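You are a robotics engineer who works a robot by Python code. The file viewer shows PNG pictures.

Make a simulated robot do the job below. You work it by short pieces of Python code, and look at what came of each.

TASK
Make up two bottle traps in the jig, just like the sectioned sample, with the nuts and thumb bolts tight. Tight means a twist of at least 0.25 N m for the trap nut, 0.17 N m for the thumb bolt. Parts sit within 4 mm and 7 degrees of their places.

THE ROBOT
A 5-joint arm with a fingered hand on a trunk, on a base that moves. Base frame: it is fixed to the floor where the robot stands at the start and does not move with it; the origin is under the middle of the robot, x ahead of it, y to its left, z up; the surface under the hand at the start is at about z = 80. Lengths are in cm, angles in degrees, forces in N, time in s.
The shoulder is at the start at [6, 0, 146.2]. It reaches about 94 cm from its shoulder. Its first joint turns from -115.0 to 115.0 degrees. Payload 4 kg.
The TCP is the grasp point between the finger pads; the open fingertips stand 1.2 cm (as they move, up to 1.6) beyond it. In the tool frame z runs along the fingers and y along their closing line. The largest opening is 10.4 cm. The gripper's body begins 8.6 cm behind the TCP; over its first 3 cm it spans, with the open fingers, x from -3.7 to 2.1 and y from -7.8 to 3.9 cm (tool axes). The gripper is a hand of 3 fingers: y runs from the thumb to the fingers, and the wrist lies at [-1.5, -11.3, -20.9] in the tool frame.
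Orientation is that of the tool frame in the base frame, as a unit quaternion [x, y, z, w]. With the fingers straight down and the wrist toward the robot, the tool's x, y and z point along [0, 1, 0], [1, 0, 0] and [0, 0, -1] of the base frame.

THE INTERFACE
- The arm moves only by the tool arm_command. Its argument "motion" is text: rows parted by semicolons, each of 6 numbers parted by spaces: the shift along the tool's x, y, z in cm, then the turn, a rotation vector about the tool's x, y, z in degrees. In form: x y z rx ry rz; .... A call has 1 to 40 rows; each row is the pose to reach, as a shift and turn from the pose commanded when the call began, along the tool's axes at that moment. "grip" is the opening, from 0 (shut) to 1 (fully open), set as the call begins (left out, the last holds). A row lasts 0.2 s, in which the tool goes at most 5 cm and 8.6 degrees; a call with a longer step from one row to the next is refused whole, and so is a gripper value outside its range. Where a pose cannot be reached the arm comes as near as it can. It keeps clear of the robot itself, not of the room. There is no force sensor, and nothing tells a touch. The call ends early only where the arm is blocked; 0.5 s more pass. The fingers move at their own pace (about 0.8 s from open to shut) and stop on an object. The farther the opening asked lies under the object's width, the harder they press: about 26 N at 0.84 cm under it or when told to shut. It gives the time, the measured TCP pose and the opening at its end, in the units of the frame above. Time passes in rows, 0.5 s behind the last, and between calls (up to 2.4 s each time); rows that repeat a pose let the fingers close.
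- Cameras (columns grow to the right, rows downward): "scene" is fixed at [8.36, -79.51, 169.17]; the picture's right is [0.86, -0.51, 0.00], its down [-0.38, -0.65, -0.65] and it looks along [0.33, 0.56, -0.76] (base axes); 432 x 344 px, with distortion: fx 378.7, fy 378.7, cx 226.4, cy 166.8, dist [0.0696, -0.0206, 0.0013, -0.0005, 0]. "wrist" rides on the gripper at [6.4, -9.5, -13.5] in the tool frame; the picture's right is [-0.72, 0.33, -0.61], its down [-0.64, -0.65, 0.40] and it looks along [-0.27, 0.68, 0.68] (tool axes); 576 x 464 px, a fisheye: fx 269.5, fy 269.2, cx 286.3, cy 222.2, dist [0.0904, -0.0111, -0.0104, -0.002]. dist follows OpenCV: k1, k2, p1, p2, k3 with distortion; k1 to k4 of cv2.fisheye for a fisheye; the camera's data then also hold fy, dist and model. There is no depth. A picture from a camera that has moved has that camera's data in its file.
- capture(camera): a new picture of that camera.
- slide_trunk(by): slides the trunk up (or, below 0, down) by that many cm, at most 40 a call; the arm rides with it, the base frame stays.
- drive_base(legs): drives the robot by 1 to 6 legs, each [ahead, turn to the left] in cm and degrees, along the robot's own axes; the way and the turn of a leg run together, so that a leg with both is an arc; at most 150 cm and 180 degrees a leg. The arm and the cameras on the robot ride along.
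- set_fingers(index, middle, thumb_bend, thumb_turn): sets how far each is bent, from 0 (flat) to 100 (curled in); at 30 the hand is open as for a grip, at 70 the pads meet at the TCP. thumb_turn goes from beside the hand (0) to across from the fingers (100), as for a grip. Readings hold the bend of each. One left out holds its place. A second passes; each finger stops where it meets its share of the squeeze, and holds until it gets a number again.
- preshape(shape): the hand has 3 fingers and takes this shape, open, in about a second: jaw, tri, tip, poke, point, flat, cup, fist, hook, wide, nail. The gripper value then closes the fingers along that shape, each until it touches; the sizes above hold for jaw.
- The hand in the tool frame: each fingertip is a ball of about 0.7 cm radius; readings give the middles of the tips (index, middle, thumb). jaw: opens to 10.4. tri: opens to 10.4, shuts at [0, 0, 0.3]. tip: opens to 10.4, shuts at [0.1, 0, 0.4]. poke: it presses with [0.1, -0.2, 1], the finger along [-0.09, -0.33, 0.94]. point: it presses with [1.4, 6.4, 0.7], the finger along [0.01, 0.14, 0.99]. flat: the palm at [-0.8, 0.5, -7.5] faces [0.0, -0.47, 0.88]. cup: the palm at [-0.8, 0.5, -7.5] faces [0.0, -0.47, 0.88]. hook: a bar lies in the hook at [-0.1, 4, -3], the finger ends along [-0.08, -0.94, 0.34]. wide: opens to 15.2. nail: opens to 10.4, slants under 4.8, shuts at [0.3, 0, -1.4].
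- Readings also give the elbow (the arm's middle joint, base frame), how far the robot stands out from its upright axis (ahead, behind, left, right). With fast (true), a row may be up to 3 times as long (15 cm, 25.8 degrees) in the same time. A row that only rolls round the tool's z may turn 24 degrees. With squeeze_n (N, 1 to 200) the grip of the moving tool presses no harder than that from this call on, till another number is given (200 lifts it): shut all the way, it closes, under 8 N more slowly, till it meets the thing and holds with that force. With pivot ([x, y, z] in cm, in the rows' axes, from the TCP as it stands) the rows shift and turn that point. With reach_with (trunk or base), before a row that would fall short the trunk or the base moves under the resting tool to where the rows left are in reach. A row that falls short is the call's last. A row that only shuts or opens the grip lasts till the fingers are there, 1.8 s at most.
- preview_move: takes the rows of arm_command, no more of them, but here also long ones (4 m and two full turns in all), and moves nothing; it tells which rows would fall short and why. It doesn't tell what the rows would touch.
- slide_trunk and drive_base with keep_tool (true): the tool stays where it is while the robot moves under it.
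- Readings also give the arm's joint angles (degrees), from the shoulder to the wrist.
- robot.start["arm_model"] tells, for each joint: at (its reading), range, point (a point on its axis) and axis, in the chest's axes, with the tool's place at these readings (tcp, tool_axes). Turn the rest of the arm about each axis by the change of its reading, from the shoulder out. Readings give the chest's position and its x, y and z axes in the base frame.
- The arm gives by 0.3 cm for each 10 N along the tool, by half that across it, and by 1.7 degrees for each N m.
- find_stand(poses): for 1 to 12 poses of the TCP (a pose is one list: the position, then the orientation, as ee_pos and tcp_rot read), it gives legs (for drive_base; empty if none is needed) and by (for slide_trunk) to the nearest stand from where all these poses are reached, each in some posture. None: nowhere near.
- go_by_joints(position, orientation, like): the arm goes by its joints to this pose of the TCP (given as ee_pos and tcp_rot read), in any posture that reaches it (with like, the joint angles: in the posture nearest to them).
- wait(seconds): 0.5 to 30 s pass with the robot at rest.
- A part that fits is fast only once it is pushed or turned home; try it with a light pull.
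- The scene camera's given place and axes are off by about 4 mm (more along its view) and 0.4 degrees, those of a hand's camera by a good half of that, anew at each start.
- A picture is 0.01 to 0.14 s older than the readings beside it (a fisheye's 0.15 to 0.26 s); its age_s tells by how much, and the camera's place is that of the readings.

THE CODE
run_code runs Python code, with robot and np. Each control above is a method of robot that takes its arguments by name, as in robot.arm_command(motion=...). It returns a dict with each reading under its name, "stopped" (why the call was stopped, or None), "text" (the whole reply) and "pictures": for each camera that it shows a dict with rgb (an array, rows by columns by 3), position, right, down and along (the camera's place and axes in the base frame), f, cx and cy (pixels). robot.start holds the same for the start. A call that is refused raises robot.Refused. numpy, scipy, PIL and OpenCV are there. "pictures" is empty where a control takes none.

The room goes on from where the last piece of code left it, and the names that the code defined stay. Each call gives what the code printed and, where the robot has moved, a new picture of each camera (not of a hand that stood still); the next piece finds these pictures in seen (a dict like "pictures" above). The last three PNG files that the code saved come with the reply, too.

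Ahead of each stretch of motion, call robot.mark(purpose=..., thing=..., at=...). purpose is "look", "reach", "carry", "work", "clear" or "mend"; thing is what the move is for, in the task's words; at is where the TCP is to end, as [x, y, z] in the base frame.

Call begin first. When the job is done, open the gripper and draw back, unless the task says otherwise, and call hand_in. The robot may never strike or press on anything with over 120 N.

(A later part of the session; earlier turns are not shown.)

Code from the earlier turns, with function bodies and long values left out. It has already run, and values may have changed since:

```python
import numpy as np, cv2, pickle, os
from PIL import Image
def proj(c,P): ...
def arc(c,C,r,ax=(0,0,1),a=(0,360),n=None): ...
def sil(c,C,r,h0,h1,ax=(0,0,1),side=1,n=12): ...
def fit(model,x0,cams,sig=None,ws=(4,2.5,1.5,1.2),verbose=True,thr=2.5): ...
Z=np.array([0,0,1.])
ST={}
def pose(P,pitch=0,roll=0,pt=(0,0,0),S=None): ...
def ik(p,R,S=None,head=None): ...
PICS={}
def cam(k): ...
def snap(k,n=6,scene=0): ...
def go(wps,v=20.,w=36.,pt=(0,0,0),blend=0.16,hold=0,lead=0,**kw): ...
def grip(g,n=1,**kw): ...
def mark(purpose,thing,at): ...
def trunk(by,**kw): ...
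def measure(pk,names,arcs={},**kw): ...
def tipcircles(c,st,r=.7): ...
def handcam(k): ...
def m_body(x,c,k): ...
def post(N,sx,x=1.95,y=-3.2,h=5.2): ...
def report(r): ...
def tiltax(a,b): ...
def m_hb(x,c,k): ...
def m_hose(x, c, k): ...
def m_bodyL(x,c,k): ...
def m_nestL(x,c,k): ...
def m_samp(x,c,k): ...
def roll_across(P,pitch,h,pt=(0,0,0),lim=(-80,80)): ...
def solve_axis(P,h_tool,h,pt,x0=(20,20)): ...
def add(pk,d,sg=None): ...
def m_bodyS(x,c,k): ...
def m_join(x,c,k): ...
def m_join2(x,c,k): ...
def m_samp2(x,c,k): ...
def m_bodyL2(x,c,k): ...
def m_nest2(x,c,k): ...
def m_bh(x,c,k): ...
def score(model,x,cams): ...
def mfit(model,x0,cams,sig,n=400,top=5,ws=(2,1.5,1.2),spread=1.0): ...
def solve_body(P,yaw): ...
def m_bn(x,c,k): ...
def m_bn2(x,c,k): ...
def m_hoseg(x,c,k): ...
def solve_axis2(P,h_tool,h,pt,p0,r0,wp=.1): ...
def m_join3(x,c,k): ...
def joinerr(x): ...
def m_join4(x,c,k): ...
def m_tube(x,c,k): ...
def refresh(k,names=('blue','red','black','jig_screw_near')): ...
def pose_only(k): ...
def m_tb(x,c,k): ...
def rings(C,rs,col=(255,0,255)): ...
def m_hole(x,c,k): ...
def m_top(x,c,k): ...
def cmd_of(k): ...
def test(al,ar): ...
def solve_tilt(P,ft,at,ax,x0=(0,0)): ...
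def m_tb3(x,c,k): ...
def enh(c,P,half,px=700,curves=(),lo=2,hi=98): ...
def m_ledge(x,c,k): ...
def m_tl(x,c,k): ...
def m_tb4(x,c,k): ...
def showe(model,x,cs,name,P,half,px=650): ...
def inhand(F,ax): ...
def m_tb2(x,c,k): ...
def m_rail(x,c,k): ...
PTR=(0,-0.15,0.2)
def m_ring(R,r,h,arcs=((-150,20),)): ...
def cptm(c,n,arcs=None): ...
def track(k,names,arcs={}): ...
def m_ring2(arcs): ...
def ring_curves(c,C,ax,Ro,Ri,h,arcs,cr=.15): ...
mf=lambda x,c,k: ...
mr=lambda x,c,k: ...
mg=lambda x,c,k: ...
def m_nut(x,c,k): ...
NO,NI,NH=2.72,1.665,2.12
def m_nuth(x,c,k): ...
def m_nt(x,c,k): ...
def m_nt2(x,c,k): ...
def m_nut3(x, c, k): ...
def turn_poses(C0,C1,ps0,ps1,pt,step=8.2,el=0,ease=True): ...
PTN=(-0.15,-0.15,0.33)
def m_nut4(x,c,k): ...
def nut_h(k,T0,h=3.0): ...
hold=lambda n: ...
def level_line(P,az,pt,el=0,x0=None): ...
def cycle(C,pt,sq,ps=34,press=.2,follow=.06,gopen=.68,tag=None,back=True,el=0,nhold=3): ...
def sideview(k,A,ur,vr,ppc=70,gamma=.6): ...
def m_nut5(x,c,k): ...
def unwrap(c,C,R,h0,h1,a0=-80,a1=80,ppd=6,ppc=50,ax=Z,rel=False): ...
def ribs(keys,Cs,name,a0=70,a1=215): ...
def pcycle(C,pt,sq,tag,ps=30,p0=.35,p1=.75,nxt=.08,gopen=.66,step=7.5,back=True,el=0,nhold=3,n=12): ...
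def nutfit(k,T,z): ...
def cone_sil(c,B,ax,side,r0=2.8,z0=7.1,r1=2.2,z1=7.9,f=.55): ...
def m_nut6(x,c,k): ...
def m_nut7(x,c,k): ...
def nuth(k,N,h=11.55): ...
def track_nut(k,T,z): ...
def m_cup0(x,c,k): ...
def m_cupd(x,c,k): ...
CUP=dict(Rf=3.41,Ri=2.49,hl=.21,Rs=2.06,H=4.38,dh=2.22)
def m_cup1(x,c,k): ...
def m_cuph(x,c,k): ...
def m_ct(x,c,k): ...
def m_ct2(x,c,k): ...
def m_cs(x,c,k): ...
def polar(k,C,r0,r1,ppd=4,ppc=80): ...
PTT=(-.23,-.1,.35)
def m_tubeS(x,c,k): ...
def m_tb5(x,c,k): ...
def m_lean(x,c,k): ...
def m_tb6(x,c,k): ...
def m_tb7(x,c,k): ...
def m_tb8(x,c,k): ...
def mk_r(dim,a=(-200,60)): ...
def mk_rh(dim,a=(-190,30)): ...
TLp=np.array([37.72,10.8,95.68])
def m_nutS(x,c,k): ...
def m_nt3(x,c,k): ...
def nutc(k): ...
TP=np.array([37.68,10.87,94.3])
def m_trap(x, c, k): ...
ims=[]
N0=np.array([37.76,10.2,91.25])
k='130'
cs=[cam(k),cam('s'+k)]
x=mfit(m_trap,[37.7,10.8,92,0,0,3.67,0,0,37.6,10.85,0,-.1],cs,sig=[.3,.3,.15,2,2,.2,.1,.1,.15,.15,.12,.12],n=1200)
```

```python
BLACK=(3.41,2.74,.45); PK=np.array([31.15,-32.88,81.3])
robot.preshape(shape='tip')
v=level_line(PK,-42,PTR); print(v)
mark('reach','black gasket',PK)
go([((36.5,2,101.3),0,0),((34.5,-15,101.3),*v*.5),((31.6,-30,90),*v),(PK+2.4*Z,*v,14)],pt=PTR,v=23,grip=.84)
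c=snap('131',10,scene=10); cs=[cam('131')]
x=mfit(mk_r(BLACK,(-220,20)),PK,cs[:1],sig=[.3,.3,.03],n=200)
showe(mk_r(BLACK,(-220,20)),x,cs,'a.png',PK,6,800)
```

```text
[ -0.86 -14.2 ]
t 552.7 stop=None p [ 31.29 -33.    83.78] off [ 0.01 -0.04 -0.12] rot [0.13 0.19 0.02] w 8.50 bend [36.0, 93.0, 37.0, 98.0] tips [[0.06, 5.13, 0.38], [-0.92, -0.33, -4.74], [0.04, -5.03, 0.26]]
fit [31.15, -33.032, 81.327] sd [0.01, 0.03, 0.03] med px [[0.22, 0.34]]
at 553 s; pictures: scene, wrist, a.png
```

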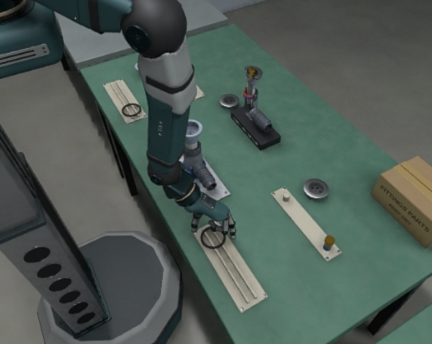

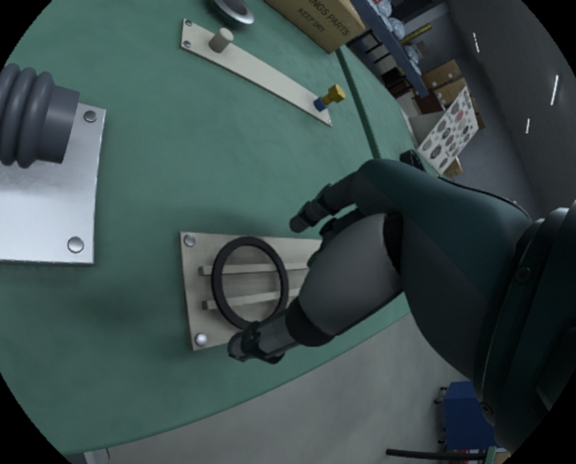

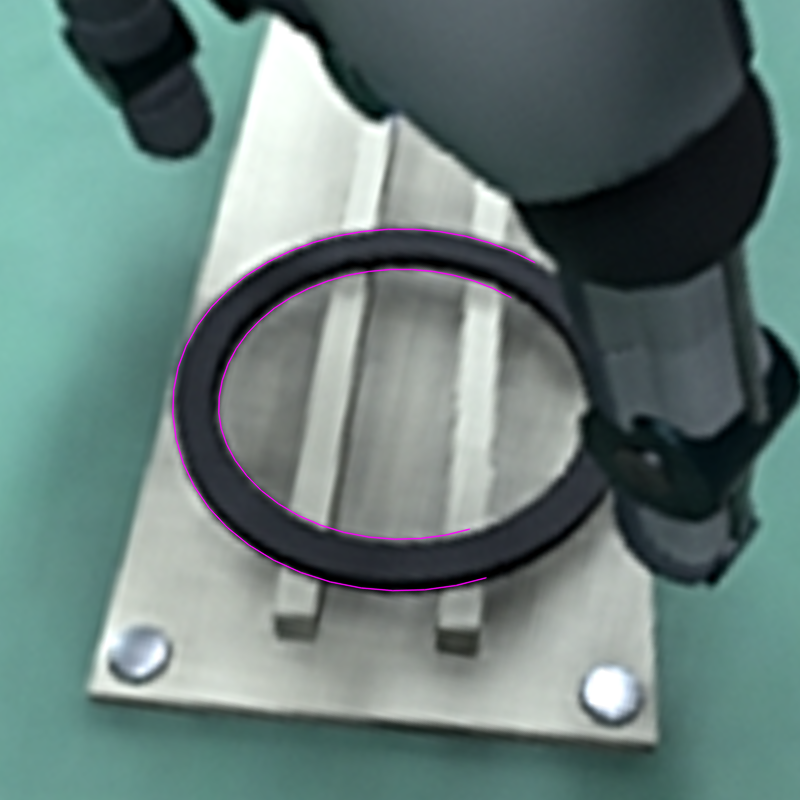

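```python
G=np.array([31.15,-32.98,81.45]); v=level_line(G,-42,PTR)
go([(G,*v,5)],pt=PTR,grip=.76)
grip(0,n=5,squeeze_n=5)
c=snap('132',10); cs=[cam('132')]
x=fit(mk_rh(BLACK,(-190,10)),np.r_[G-.1*Z,0,0],cs,sig=[.3,.3,.2,4,4]); showe(mk_rh(BLACK,(-190,10)),x,cs,'a.png',G,6,700); print(ST['R'].T@(x[:3]-ST['p']))
```

```text
t 554.5 stop=None p [ 31.37 -33.11  81.72] off [ 0.09 -0.05  0.07] rot [0.16 0.16 0.02] w 8.23 bend [39.0, 93.0, 38.0, 99.0] tips [[0.03, 4.63, 0.4], [-0.92, -0.33, -4.74], [0.06, -4.78, 0.27]]
t 556.7 stop=None p [ 31.38 -33.13  81.76] off [ 0.1  -0.07  0.11] rot [0.16 0.16 0.02] w 6.37 bend [46.0, 99.0, 45.0, 100.0] tips [[-0.01, 3.72, 0.35], [-0.87, -0.33, -5.57], [0.02, -4.06, 0.26]]
fit [31.283, -33.101, 81.4, -0.063, 0.503] sd [0.04, 0.11, 0.13, 0.62, 0.57] med px [[0.12, 0.1]]
[ 0.01 -0.09  0.36]
at 557 s; pictures: scene, wrist, a.png
```

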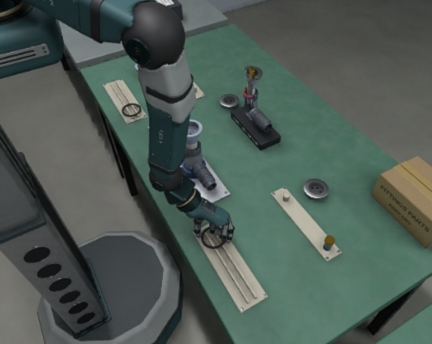

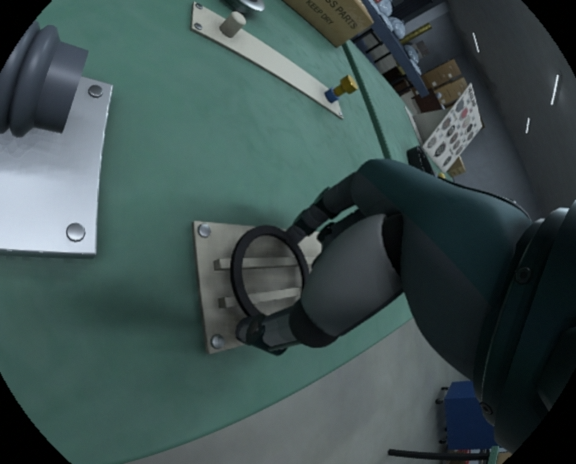

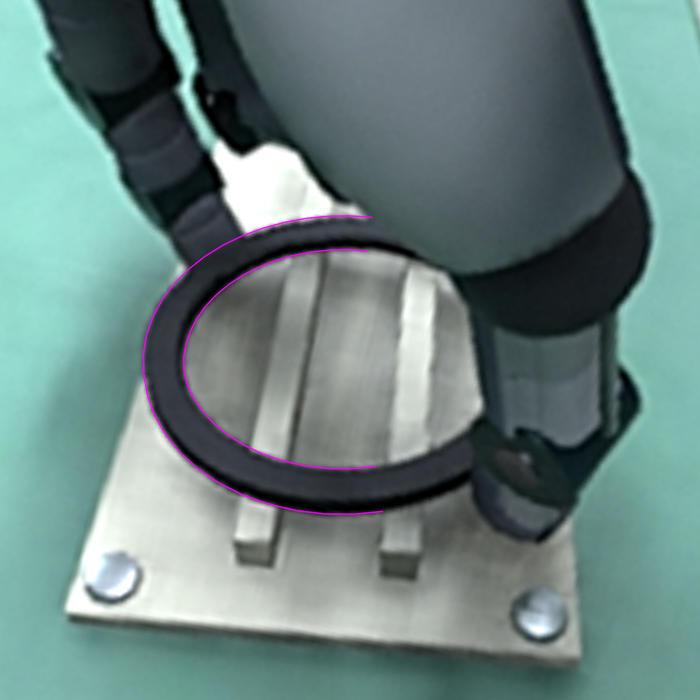

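```python
fr=ST['R'].T@(x[:3]-ST['p']); FR=np.array([37.63,-9.11,98.6])
mark('carry','black gasket',FR+.5*Z)
go([(G+3*Z,*v,12),((33,-25,97),*v),((36,-14,100.7),*v),(FR+[-.3,-1,1.7],*v),(FR+1.2*Z,*v,6)],pt=fr,v=20)
c=snap('133',12,scene=12); cs=[cam('133'),cam('s133')]
def m_gc(x,c,k):
    C=np.array(x[:3]); ax=tiltax(x[3],x[4]); F=np.array(x[5:8]); D=CUP
    if c['model']=='radial':
        o=np.array([x[8],x[9],0]); return ring_curves(c,C+o,ax,*BLACK,((-55,55),(135,225)))+[arc(c,F+o-.2*Z,D['Rf'],a=(-40,40)),arc(c,F+o-6.57*Z,NI,a=(-70,70))]
    return ring_curves(c,C,ax,*BLACK,((-170,15),))+[arc(c,F,D['Rf'],a=(-50,15)),arc(c,F+D['hl']*Z,D['Ri'],a=(180,235)),arc(c,F-D['dh']*Z,.3,a=(70,290),n=10)]
x=np.r_[FR+1.15*Z,0,0,FR,0,-.08]
showe(m_gc,x,cs,'a.png',FR,5.5,800)
```

```text
t 560.0 stop=None p [ 37.71  -9.06 100.05] off [-0.01  0.02 -0.11] rot [-0.   -0.18  0.04] w 6.33 bend [47.0, 100.0, 45.0, 100.0] tips [[0.03, 3.58, 0.37], [-0.92, -0.3, -5.74], [0.02, -4.06, 0.26]]
at 560 s; pictures: scene, wrist, a.png
```

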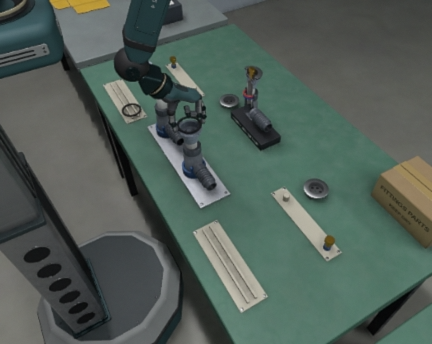

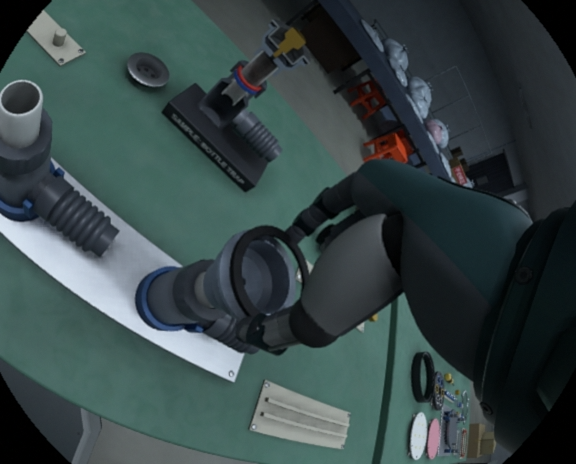

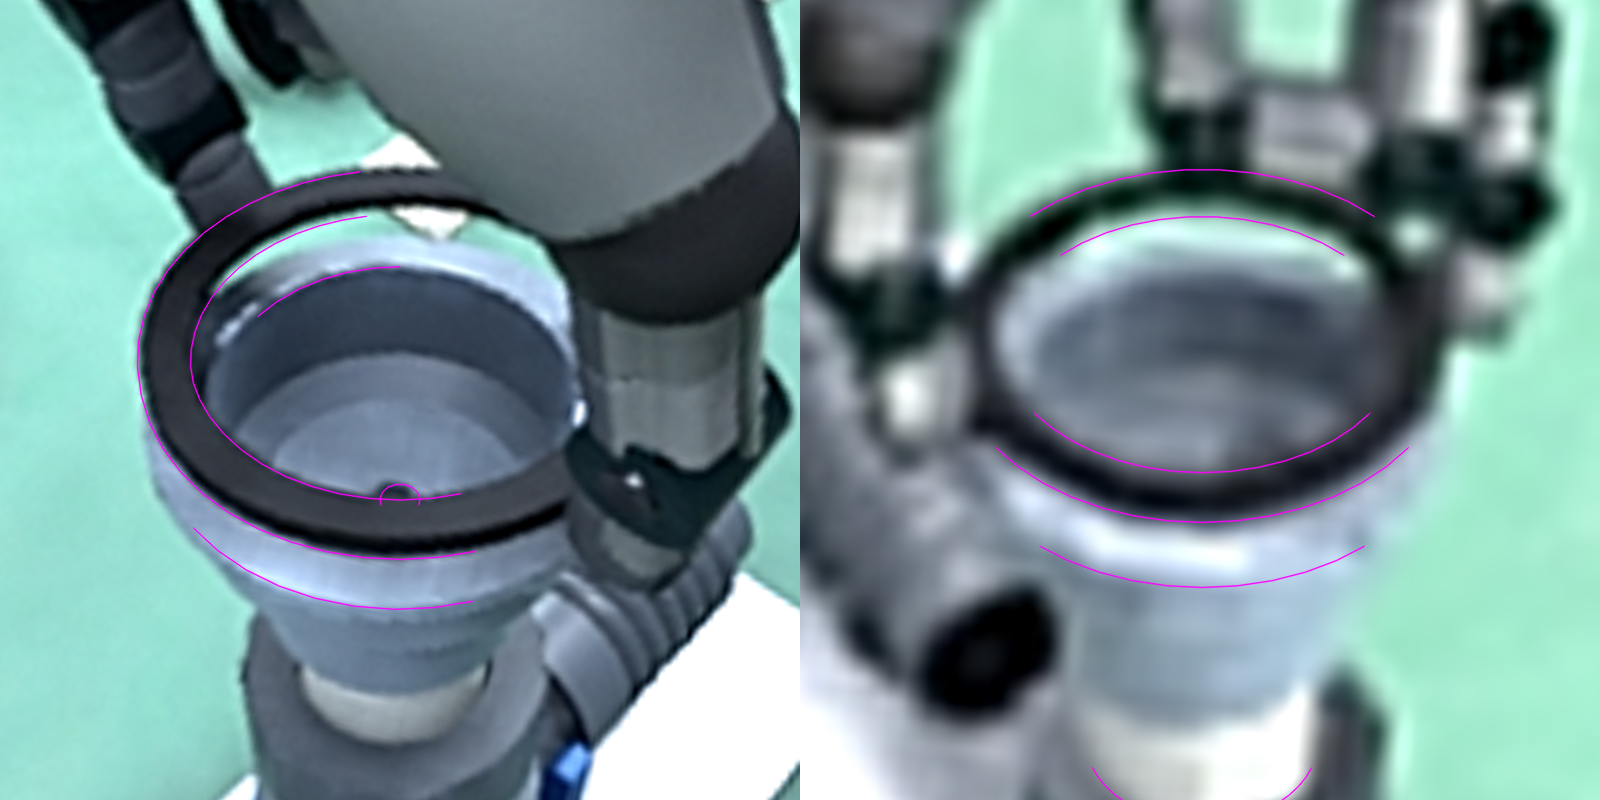

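```python
def m_gc(x,c,k):
    C=np.array(x[:3]); ax=tiltax(x[3],x[4]); F=np.array(x[5:8]); D=CUP
    if c['model']=='radial':
        o=np.array([x[8],x[9],0]); return ring_curves(c,C+o,ax,*BLACK,((-70,60),(150,250)))+[arc(c,F+o+D['hl']*Z,D['Ri'],a=(130,250)),arc(c,F+o-6.57*Z,NI,a=(-70,70))]
    return ring_curves(c,C,ax,*BLACK,((-190,25),))+[arc(c,F,D['Rf'],a=(-75,25)),arc(c,F+D['hl']*Z,D['Ri'],a=(100,260)),arc(c,F-D['dh']*Z,.3,a=(110,250),n=8)]
x=fit(m_gc,np.r_[FR+1.22*Z,0,0,FR,0,-.08],cs,sig=[.2,.2,.15,3,3,.15,.15,.05,.15,.15],ws=(2.5,2,1.5,1.2)); print(x[:3]-x[5:8])
showe(m_gc,x,cs,'a.png',FR,5.5,800)
```

```text
fit [37.604, -9.121, 99.839, -0.35, -0.019, 37.721, -9.069, 98.582, -0.039, -0.093] sd [0.03, 0.02, 0.04, 0.38, 0.4, 0.02, 0.02, 0.03, 0.04, 0.06] med px [[0.12, 0.19, 0.09, 0.11, 0.16], [0.21, 0.15, 0.09, 0.19, 0.08, 0.1]]
[-0.12 -0.05  1.26]
at 560 s; pictures: a.png
```

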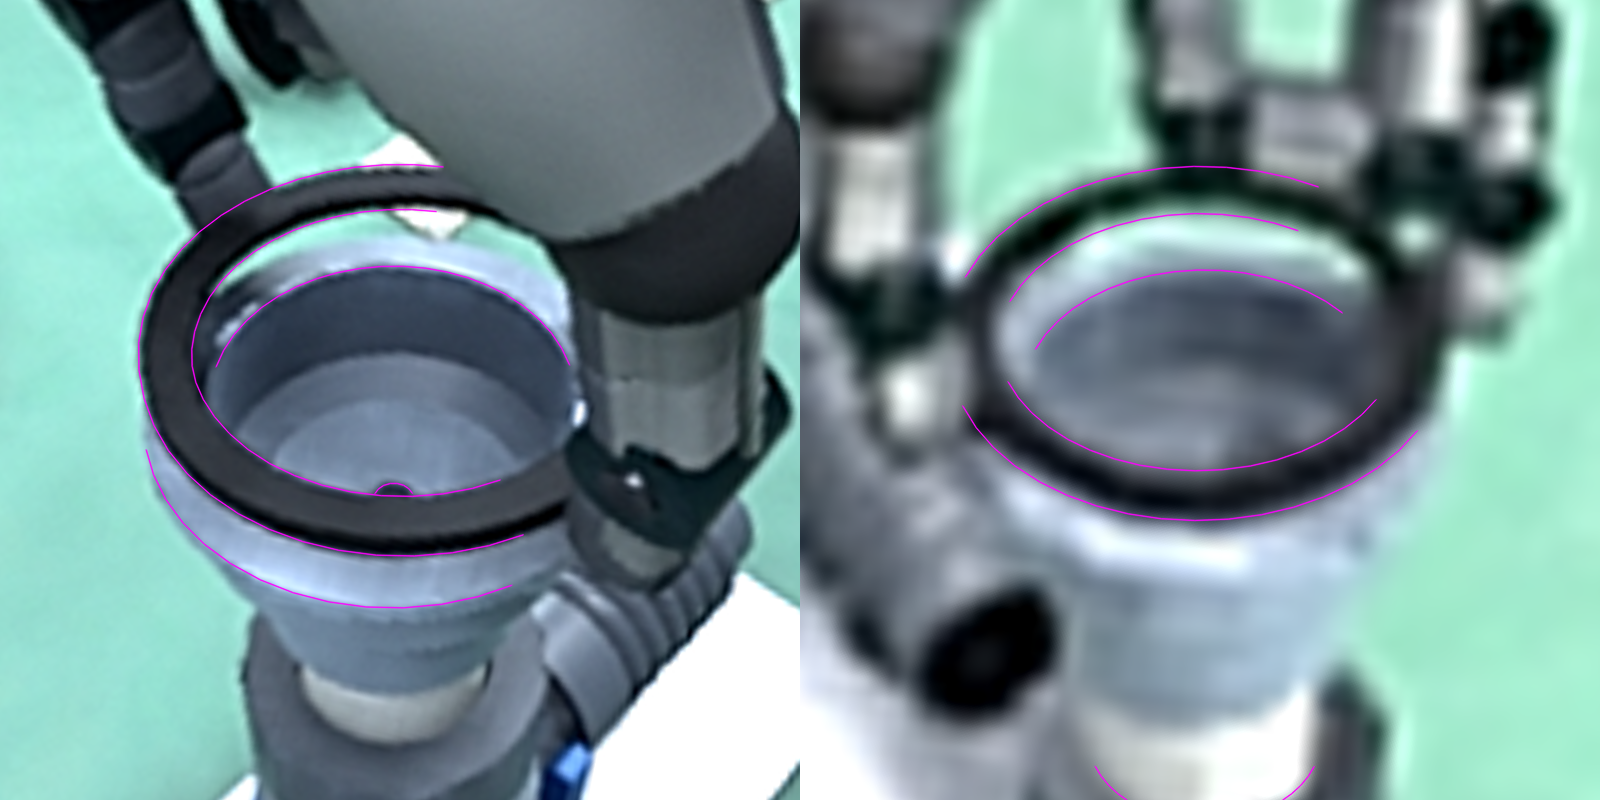

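```python
H=FR+1.2*Z+[.11,.05,0]
go([(H-.45*Z,*v,2),(H-1.0*Z,*v,1.5)],pt=fr)
c=snap('134',12,scene=12); cs=[cam('134'),cam('s134')]
def m_gc2(x,c,k):
    C=np.array(x[:3]); ax=tiltax(x[3],x[4]); F=np.array(x[5:8]); D=CUP
    if c['model']=='radial':
        o=np.array([x[8],x[9],0]); return ring_curves(c,C+o,ax,*BLACK,((-70,60),(150,250)))+[arc(c,F+o-6.57*Z,NI,a=(-70,70))]
    return ring_curves(c,C,ax,*BLACK,((-190,25),))+[arc(c,F+D['hl']*Z,D['Ri'],a=(100,260)),arc(c,F-D['dh']*Z,.3,a=(110,250),n=8),arc(c,F-D['H']*Z,D['Rs'],a=(-60,50))]
x=fit(m_gc2,np.r_[FR+[.09,.04,.25],0,0,FR+[.09,.04,0],0,-.08],cs,sig=[.2,.2,.15,3,3,.15,.15,.05,.15,.15],ws=(2.5,2,1.5,1.2)); print(x[:3]-x[5:8])
showe(m_gc2,x,cs,'a.png',FR,5.5,800); showe(None,x,cs,'b.png',FR,4.2,800)
```

```text
t 561.5 stop=None p [37.78 -8.96 99.15] off [-0.05  0.07 -0.01] rot [ 0.   -0.18 -0.14] w 6.26 bend [47.0, 100.0, 45.0, 100.0] tips [[0.03, 3.58, 0.37], [-0.92, -0.3, -5.74], [0.02, -4.06, 0.26]]
fit [37.588, -9.105, 98.939, 1.241, 0.123, 37.774, -9.08, 98.607, -0.028, -0.096] sd [0.04, 0.03, 0.05, 0.4, 0.45, 0.04, 0.03, 0.04, 0.05, 0.07] med px [[0.28, 0.16, 0.25, 0.91, 0.47], [0.16, 0.11, 0.16, 0.27, 0.12]]
[-0.19 -0.02  0.33]
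at 562 s; pictures: scene, wrist, a.png, b.png
```

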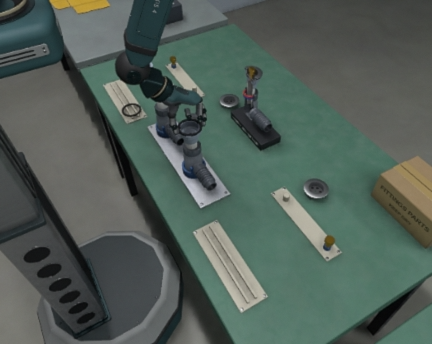

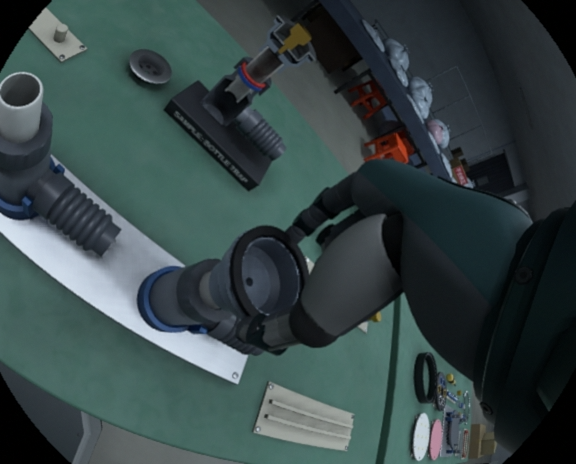

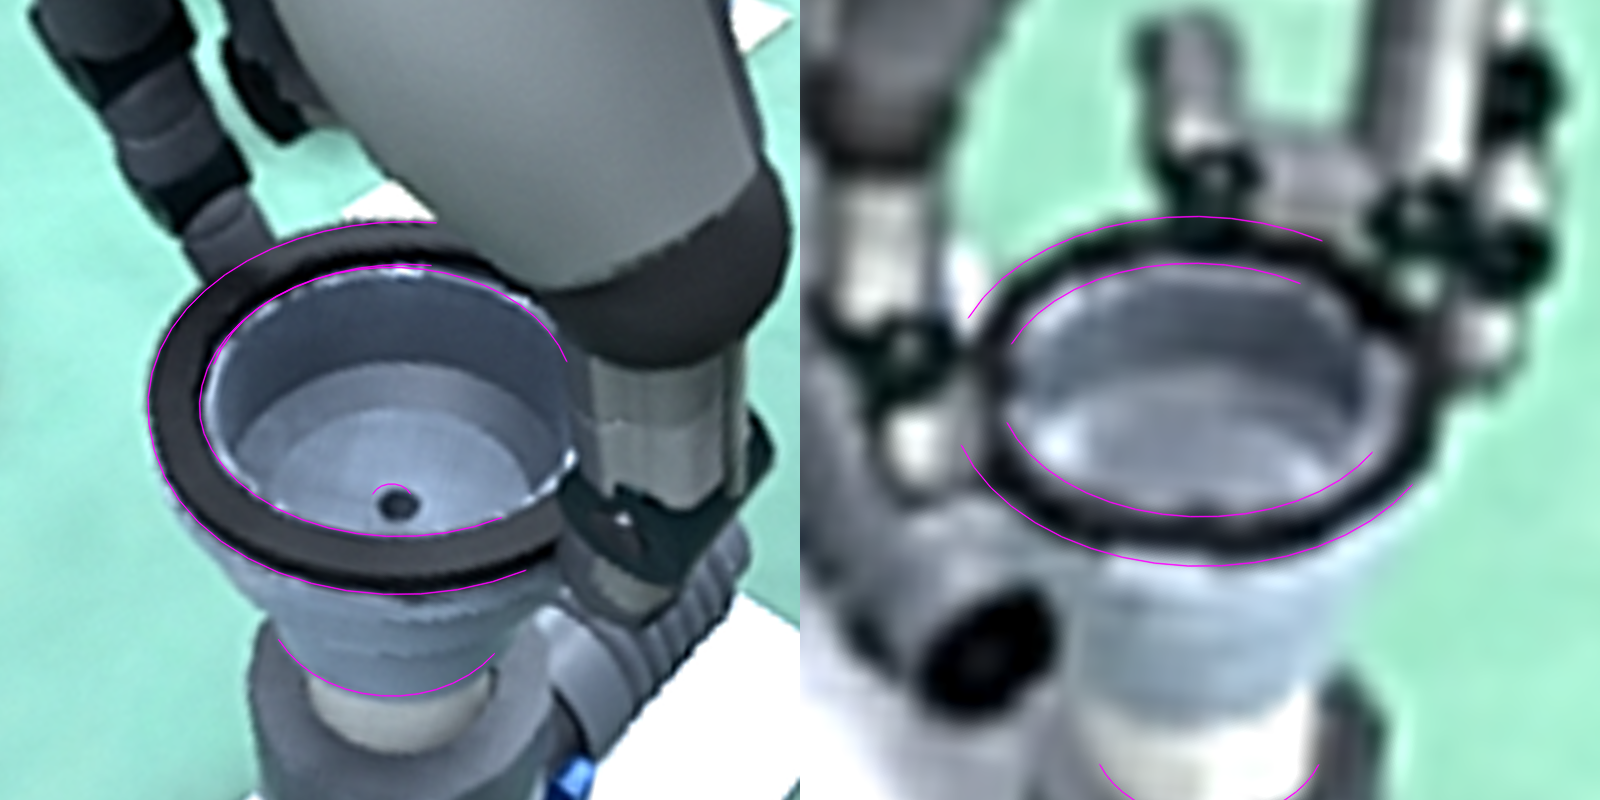

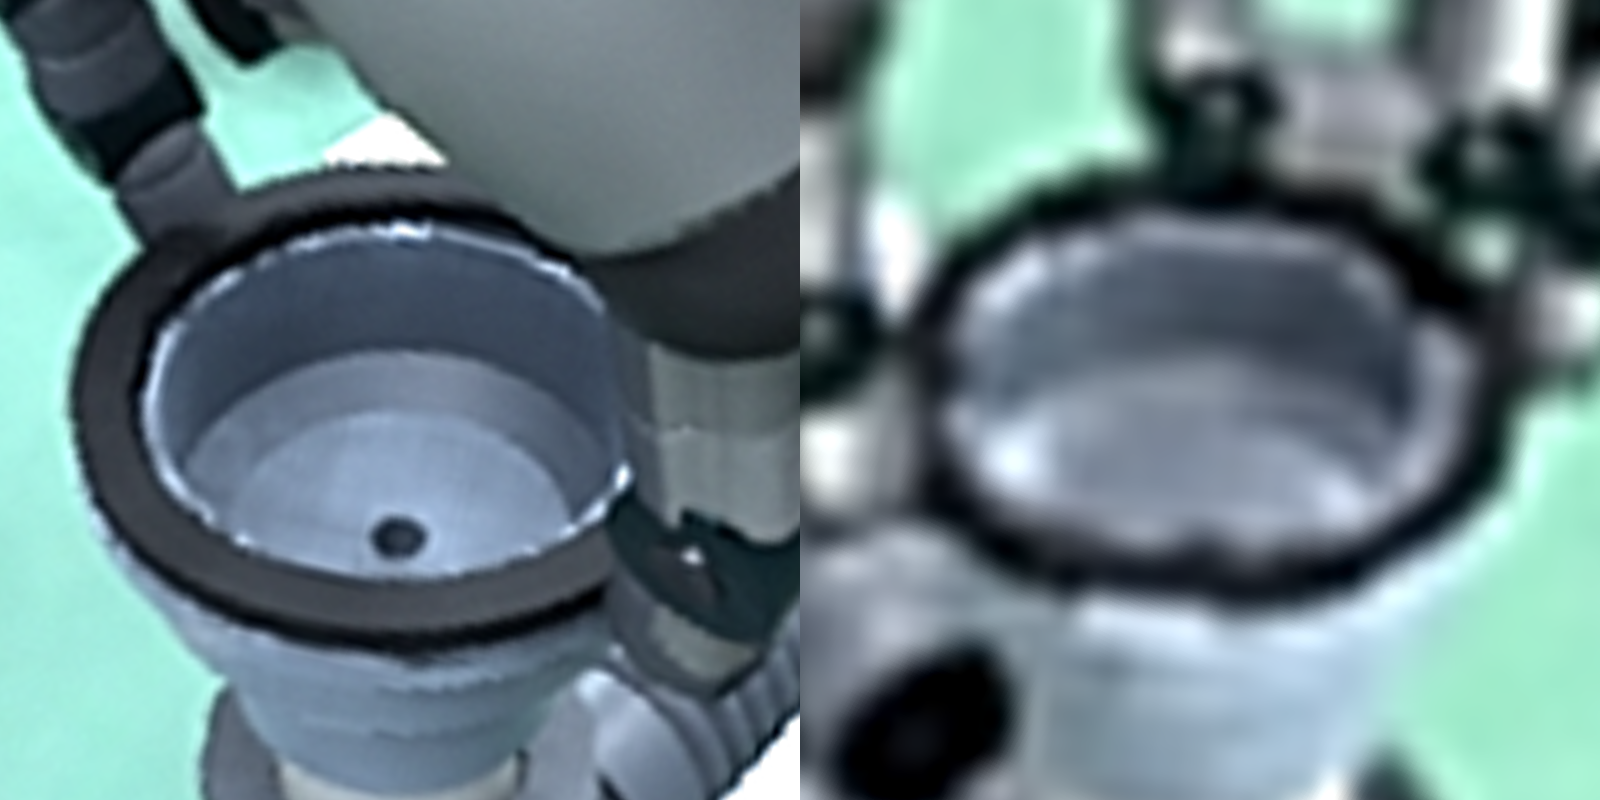

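```python
x=mfit(m_gc2,np.r_[37.6,-9.1,98.9,1,0,37.63,-9.08,98.6,0,-.08],cs,sig=[.1,.1,.1,2,2,.1,.1,.07,.1,.1],n=600); print(x[:3]-x[5:8])
showe(m_gc2,x,cs,'a.png',FR,5.5,700)
```

```text
fit [37.596, -9.113, 98.922, 1.15, 0.093, 37.639, -9.088, 98.546, 0.017, -0.064] sd [0.03, 0.02, 0.04, 0.38, 0.44, 0.02, 0.02, 0.03, 0.05, 0.06] med px [[0.3, 0.15, 0.32, 0.23, 0.11], [0.21, 0.2, 0.2, 0.24, 0.08]]
[-0.04 -0.03  0.38]
at 562 s; pictures: a.png
```

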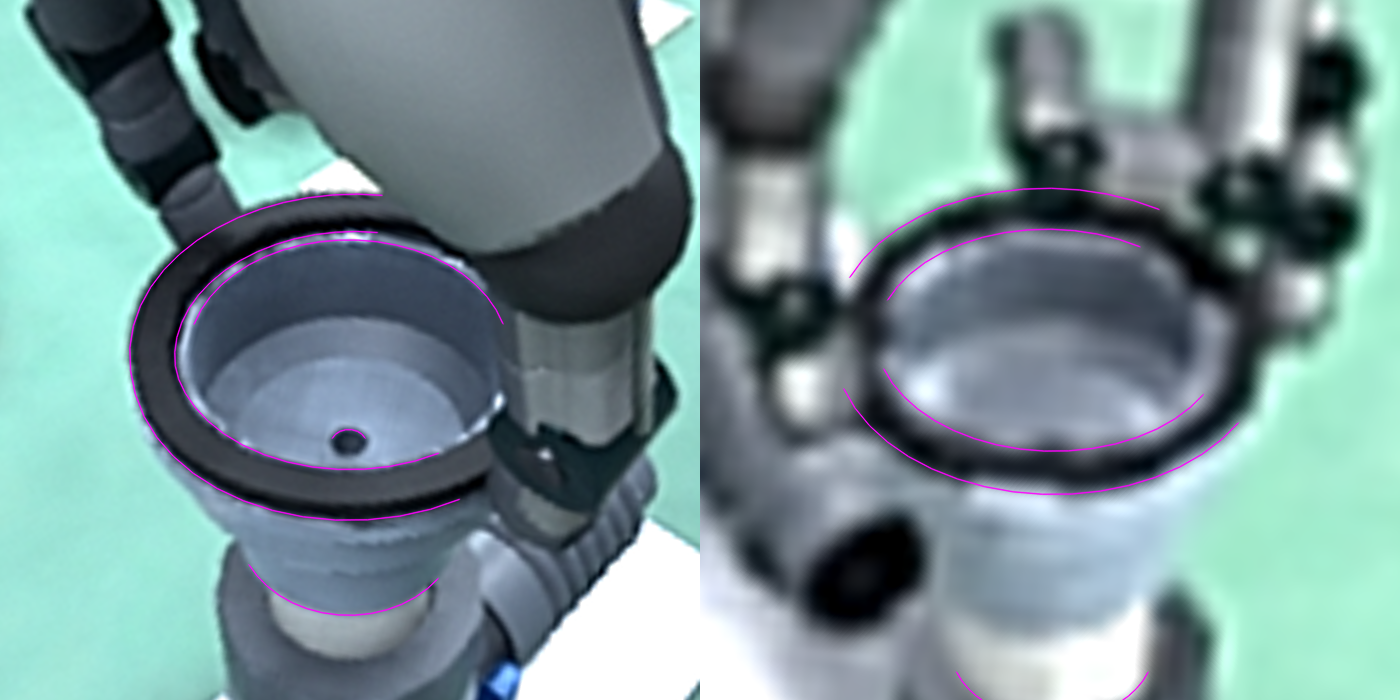

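```python
go([(H-1.17*Z+[.02,.01,0],*v,1)],pt=fr)
mark('clear','black gasket',FR+3*Z)
go([(H+1.6*Z,*v,8),((40,-12,101.8),v[0]*.5,v[1]*.5)],pt=fr,lead=2,grip=.86)
c=snap('135',12,scene=12); cs=[cam('135'),cam('s135')]
x=mfit(m_gc2,np.r_[37.63,-9.1,98.8,0,0,37.63,-9.1,98.58,0,-.08],cs,sig=[.15,.15,.1,2,2,.15,.15,.07,.1,.1],n=600); print(x[:3]-x[5:8])
showe(m_gc2,x,cs,'a.png',FR,5.5,700)
SR=np.array([64.9,-33.6,82.3])
ds=sorted((round(np.linalg.norm(cam(k)['position']-SR),1),k) for k in PICS if k[0]!='s' and 20<proj(cam(k),SR)[0][0]<330 and 20<proj(cam(k),SR)[0][1]<444); print(ds[:10])
Image.fromarray(np.hstack([enh(cam(k),SR-Z,5.5,450)[1] for k in [d[1] for d in ds[:3]]+['s135']])).save('b.png')
```

```text
t 562.8 stop=None p [37.86 -9.04 98.84] off [ 0.01 -0.02 -0.15] rot [-0.07 -0.1  -0.17] w 6.19 bend [47.0, 100.0, 45.0, 100.0] tips [[0.03, 3.58, 0.37], [-0.92, -0.3, -5.74], [0.02, -4.06, 0.26]]
t 565.5 stop=None p [ 40.05 -11.99 102.18] off [-0.04  0.02  0.02] rot [ 0.1  -0.06 -0.18] w 8.93 bend [35.0, 93.0, 36.0, 98.0] tips [[-0.09, 5.17, 0.42], [-0.89, -0.41, -4.84], [-0.03, -5.33, 0.32]]
fit [37.722, -9.325, 98.938, -1.27, -0.262, 37.748, -9.283, 98.71, -0.074, -0.023] sd [0.02, 0.02, 0.05, 0.62, 0.53, 0.02, 0.02, 0.04, 0.04, 0.06] med px [[0.28, 0.16, 0.18, 0.06, 0.71], [0.16, 0.15, 0.2, 0.23, 0.04]]
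[-0.03 -0.04  0.23]
[(np.float64(22.1), '41'), (np.float64(24.8), '40'), (np.float64(26.2), '21'), (np.float64(31.3), '2'), (np.float64(37.1), '1'), (np.float64(51.4), '59e'), (np.float64(51.4), '65e'), (np.float64(51.5), '55e'), (np.float64(51.5), '57e'), (np.float64(51.5), '61e')]
at 566 s; pictures: scene, wrist, a.png, b.png
```

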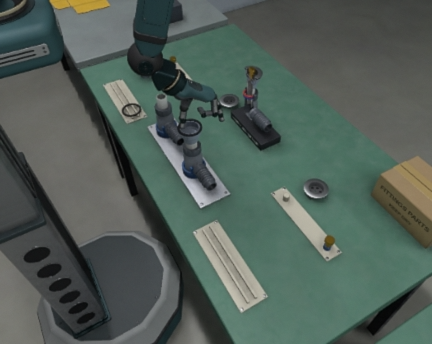

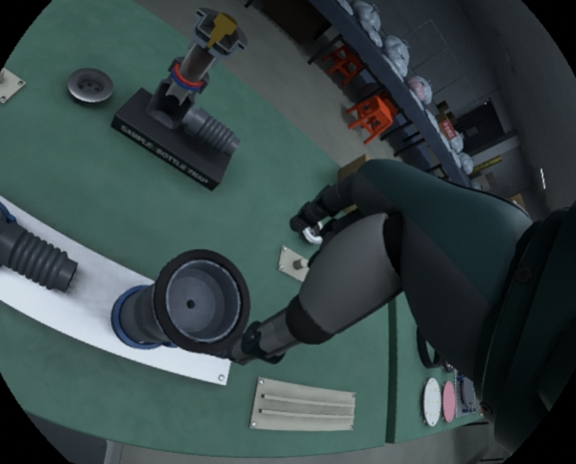

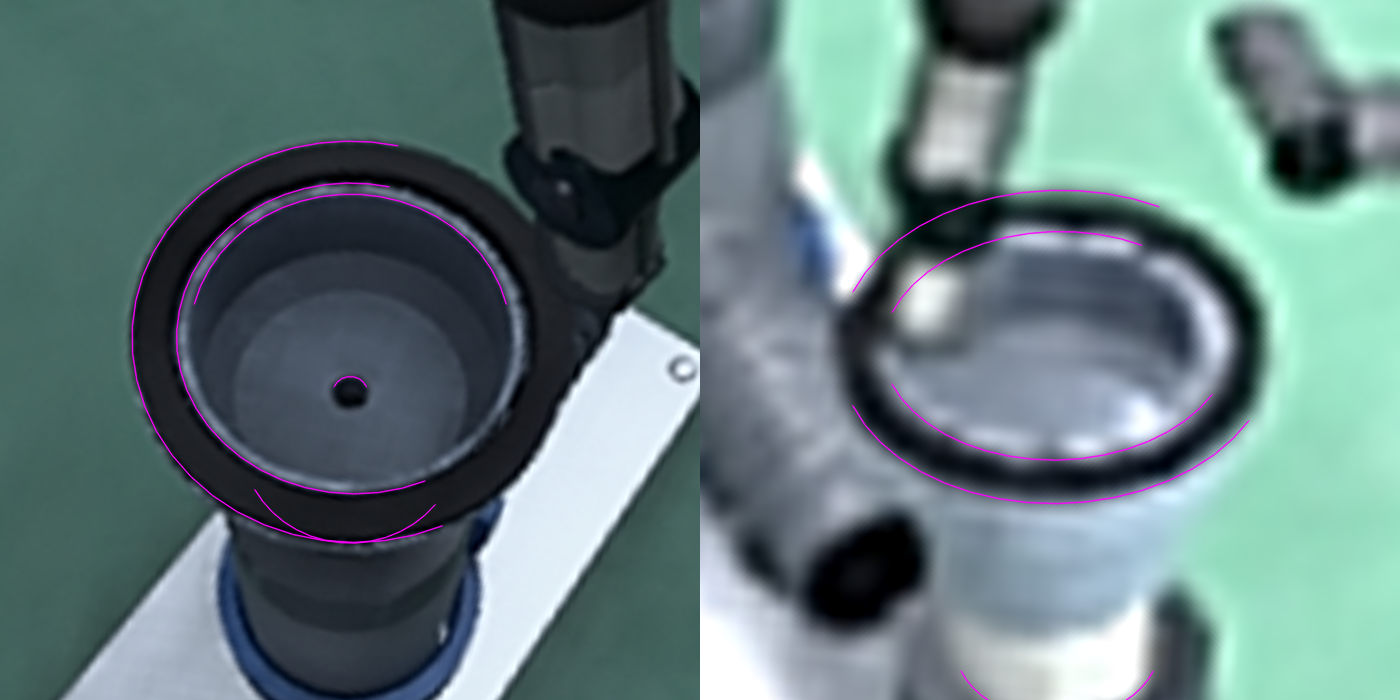

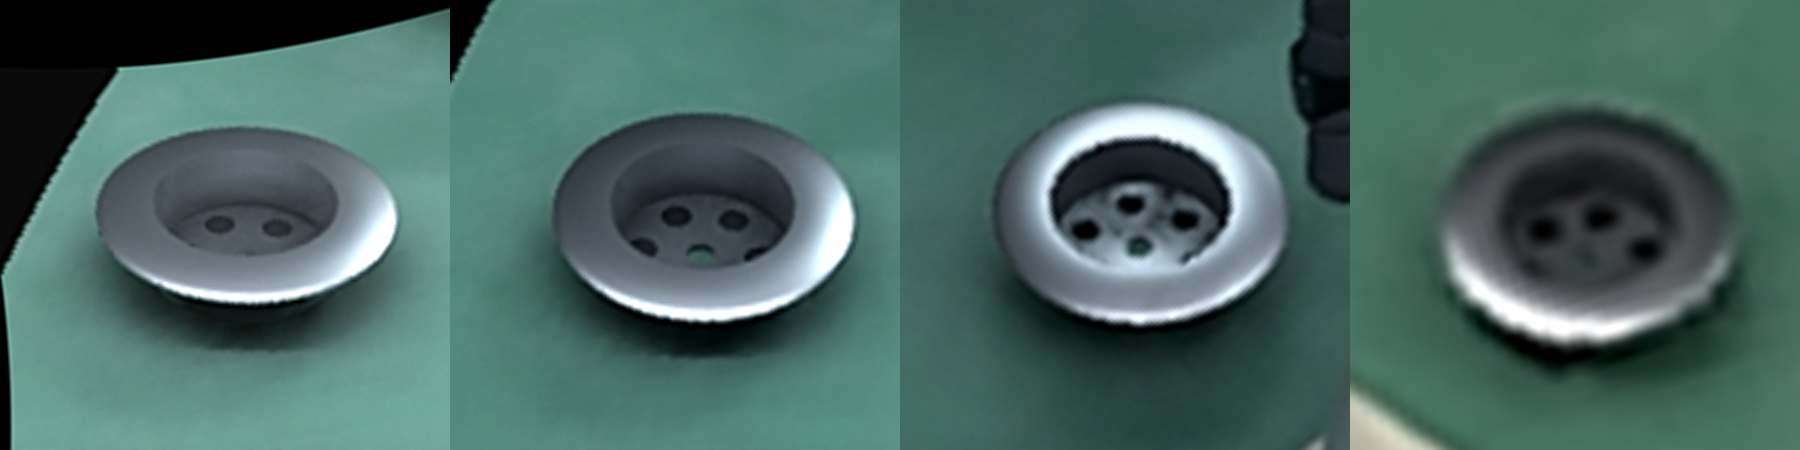

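```python
def m_st0(x,c,k):
    T=np.array(x[:3]); Ro,Ri,e,dh=x[3:7]
    o=[arc(c,T-e*Z,Ro,a=(80,280)),arc(c,T,Ri,a=(100,260))]
    if c['model']=='fisheye':
        o+=[arc(c,T-e*Z,Ro,a=(-70,70)),arc(c,T,Ri,a=(-60,60))]
        if k in (1,2): o+=[arc(c,T-dh*Z,.36,a=(100,260),n=8)]
    return o
cs=[cam(k) for k in ('41','40','21','s135')]
x=mfit(m_st0,[65.1,-33.9,82.1,3.68,2.25,.15,1.6],cs,sig=[.4,.4,.2,.08,.08,.08,.2],n=800)
Image.fromarray(np.hstack([enh(c,x[:3]-Z,5,450,curves=m_st0(x,c,k))[1] for k,c in enumerate(cs)])).save('a.png')
SR=x[:3].copy()
for h in (146.2,144,143,142,141): S=np.array([6,0,h]); print(h,ik(*pose(SR,0,0,PTR,S=S),S=S),ik(*pose([55.6,-50,83.8],0,0,PTR,S=S),S=S),ik(*pose([37.65,-9.1,103.7],0,0,PTR,S=S),S=S))
```

```text
fit [64.835, -34.077, 82.021, 3.573, 2.095, 0.019, 1.896] sd [0.02, 0.01, 0.02, 0.01, 0.01, 0.02, 0.04] med px [[0.17, 0.06, 0.1, 0.18], [0.68, 0.58, 0.71, 0.63, 0.74], [0.68, 0.2, 0.93, 0.88, 0.18], [0.15, 0.08]]
146.2 [31.35   nan   nan   nan  0.  ] [46.46   nan   nan   nan -0.  ] [ 18.67  61.52 140.63 -59.15   0.  ]
144 [31.35   nan   nan   nan  0.  ] [46.46   nan   nan   nan -0.  ] [ 18.67  56.89 143.36 -57.25   0.  ]
143 [ 31.35 112.2   25.17   5.63   0.  ] [46.46   nan   nan   nan -0.  ] [ 18.67  54.71 144.53 -56.24   0.  ]
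142 [ 31.35 108.12  31.82   3.06   0.  ] [46.46   nan   nan   nan -0.  ] [ 18.67  52.47 145.67 -55.14   0.  ]
141 [ 31.35 104.96  36.65   1.39   0.  ] [ 46.46 108.27  25.6    9.13  -0.  ] [ 18.67  50.19 146.76 -53.95   0.  ]
at 566 s; pictures: a.png
```

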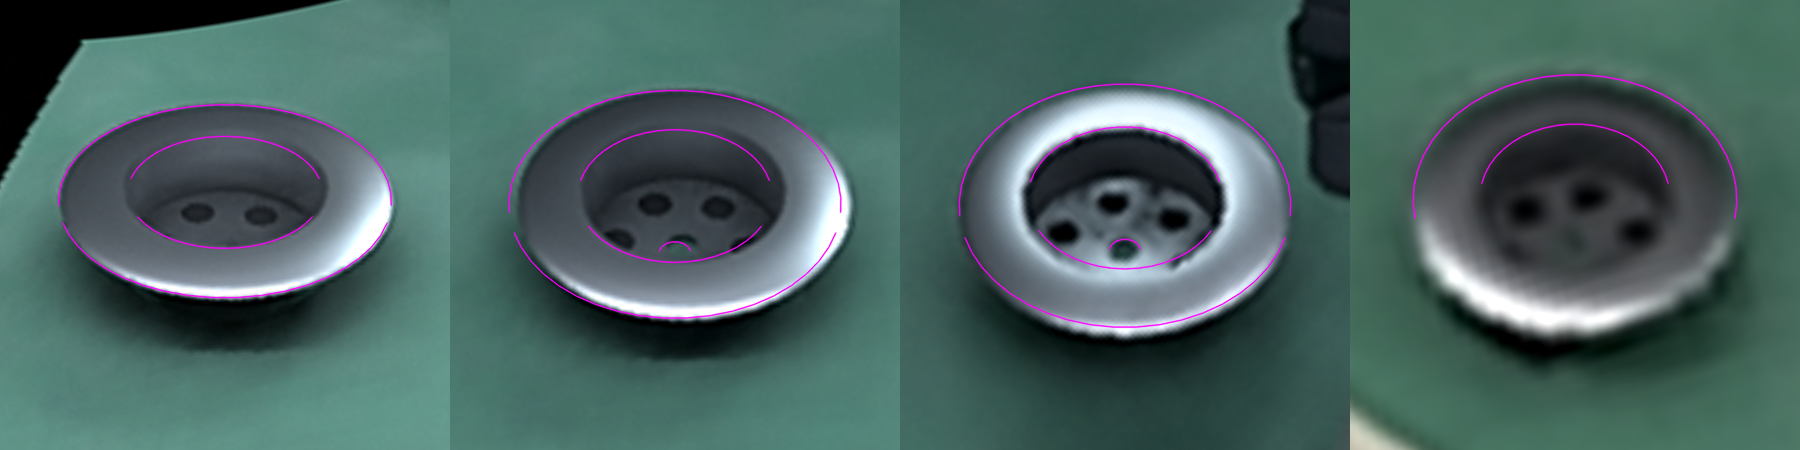

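```python
mark('reach','strainer',SR)
go([((52,-24,98),0,0),(SR+6.5*Z,0,0)],pt=PTR,v=22,grip=.88)
trunk(-4.0)
c=snap('136',12,scene=8); cs=[cam('136')]
def m_st1(x,c,k):
    T=np.array(x[:3]); Ro,Ri,e,dh=x[3:7]
    return [arc(c,T-e*Z,Ro,a=(-215,-90)),arc(c,T-(e+.08)*Z,Ro,a=(-80,10)),arc(c,T,Ri,a=(-250,40)),arc(c,T-dh*Z,.35,n=14)]
x=mfit(m_st1,np.r_[SR,3.6,2.15,.1,1.75],cs,sig=[.3,.3,.06,.06,.08,.06,.15],n=600)
showe(m_st1,x,cs,'a.png',SR,5.5,800)
```

```text
t 568.2 stop=None p [ 65.06 -34.24  88.64] off [ 0.1  -0.09 -0.08] rot [ 0.04  0.16 -0.02] w 9.12 bend [34.0, 93.0, 35.0, 98.0] tips [[-0.03, 5.35, 0.39], [-0.89, -0.41, -4.84], [0.01, -5.43, 0.29]]
t 569.3 stop=None p [ 65.01 -34.31  84.56] off [ 0.05 -0.16 -0.16] rot [-0.1  -0.06 -0.12] w 9.12 bend [34.0, 93.0, 35.0, 98.0] tips [[-0.03, 5.35, 0.39], [-0.89, -0.41, -4.84], [0.01, -5.43, 0.29]]
fit [64.871, -34.075, 82.011, 3.547, 2.209, 0.118, 1.758] sd [0.02, 0.04, 0.06, 0.02, 0.01, 0.03, 0.04] med px [[0.21, 0.2, 0.1, 0.15]]
at 569 s; pictures: scene, wrist, a.png
```

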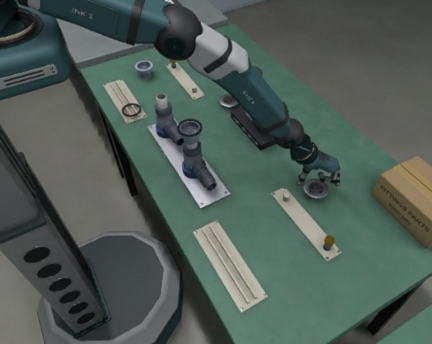

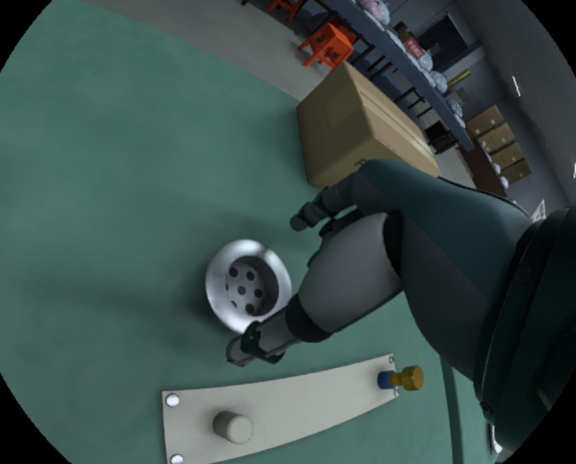

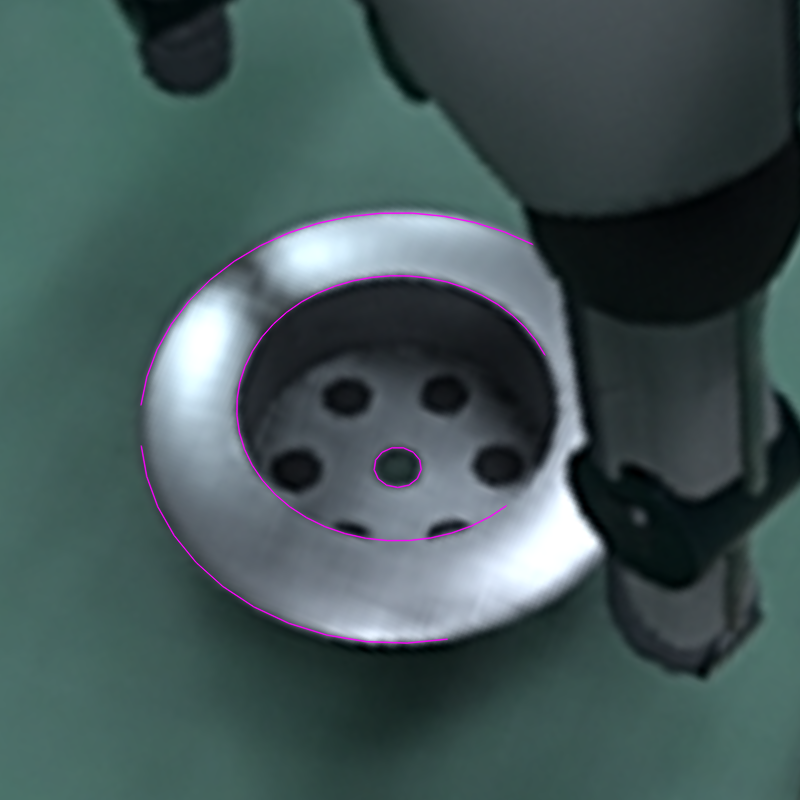

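```python
STR=dict(Ro=3.56,Ri=2.21,e=.12,dh=1.76)
G=np.array([64.84,-33.98,81.93])
go([(G,0,0,5)],pt=PTR,grip=.8)
grip(0,n=5,squeeze_n=7)
c=snap('137',10); cs=[cam('137')]
def m_sth(x,c,k):
    T=np.array(x[:3]); ax=tiltax(x[3],x[4]); D=STR
    return [arc(c,T-D['e']*ax,D['Ro'],ax,(-175,-90)),arc(c,T-(D['e']+.08)*ax,D['Ro'],ax,(-80,10)),arc(c,T,D['Ri'],ax,(-200,30)),arc(c,T-D['dh']*ax,.35,ax,n=14)]
x=mfit(m_sth,np.r_[64.87,-34.08,82.03,0,0],cs,sig=[.2,.2,.15,3,3]); showe(m_sth,x,cs,'a.png',G,5.5,700); print(ST['R'].T@(x[:3]-ST['p']))
```

```text
t 571.8 stop=None p [ 65.14 -34.19  81.97] off [ 0.17 -0.13 -0.16] rot [-0.16  0.04  0.07] w 8.05 bend [38.0, 93.0, 39.0, 99.0] tips [[-0.02, 4.86, 0.35], [-0.85, -0.4, -4.71], [-0.06, -4.98, 0.33]]
t 573.9 stop=None p [ 65.14 -34.19  81.96] off [ 0.17 -0.13 -0.17] rot [-0.16  0.04  0.07] w 5.25 bend [51.0, 100.0, 49.0, 100.0] tips [[0.14, 3.19, 0.35], [-0.89, -0.4, -5.74], [-0.03, -3.51, 0.24]]
fit [64.778, -34.23, 81.979, 4.097, -4.635] sd [0.04, 0.06, 0.09, 0.6, 0.56] med px [[0.43, 0.86, 0.46, 0.17]]
[-0.22 -0.29 -0.02]
at 574 s; pictures: scene, wrist, a.png
```

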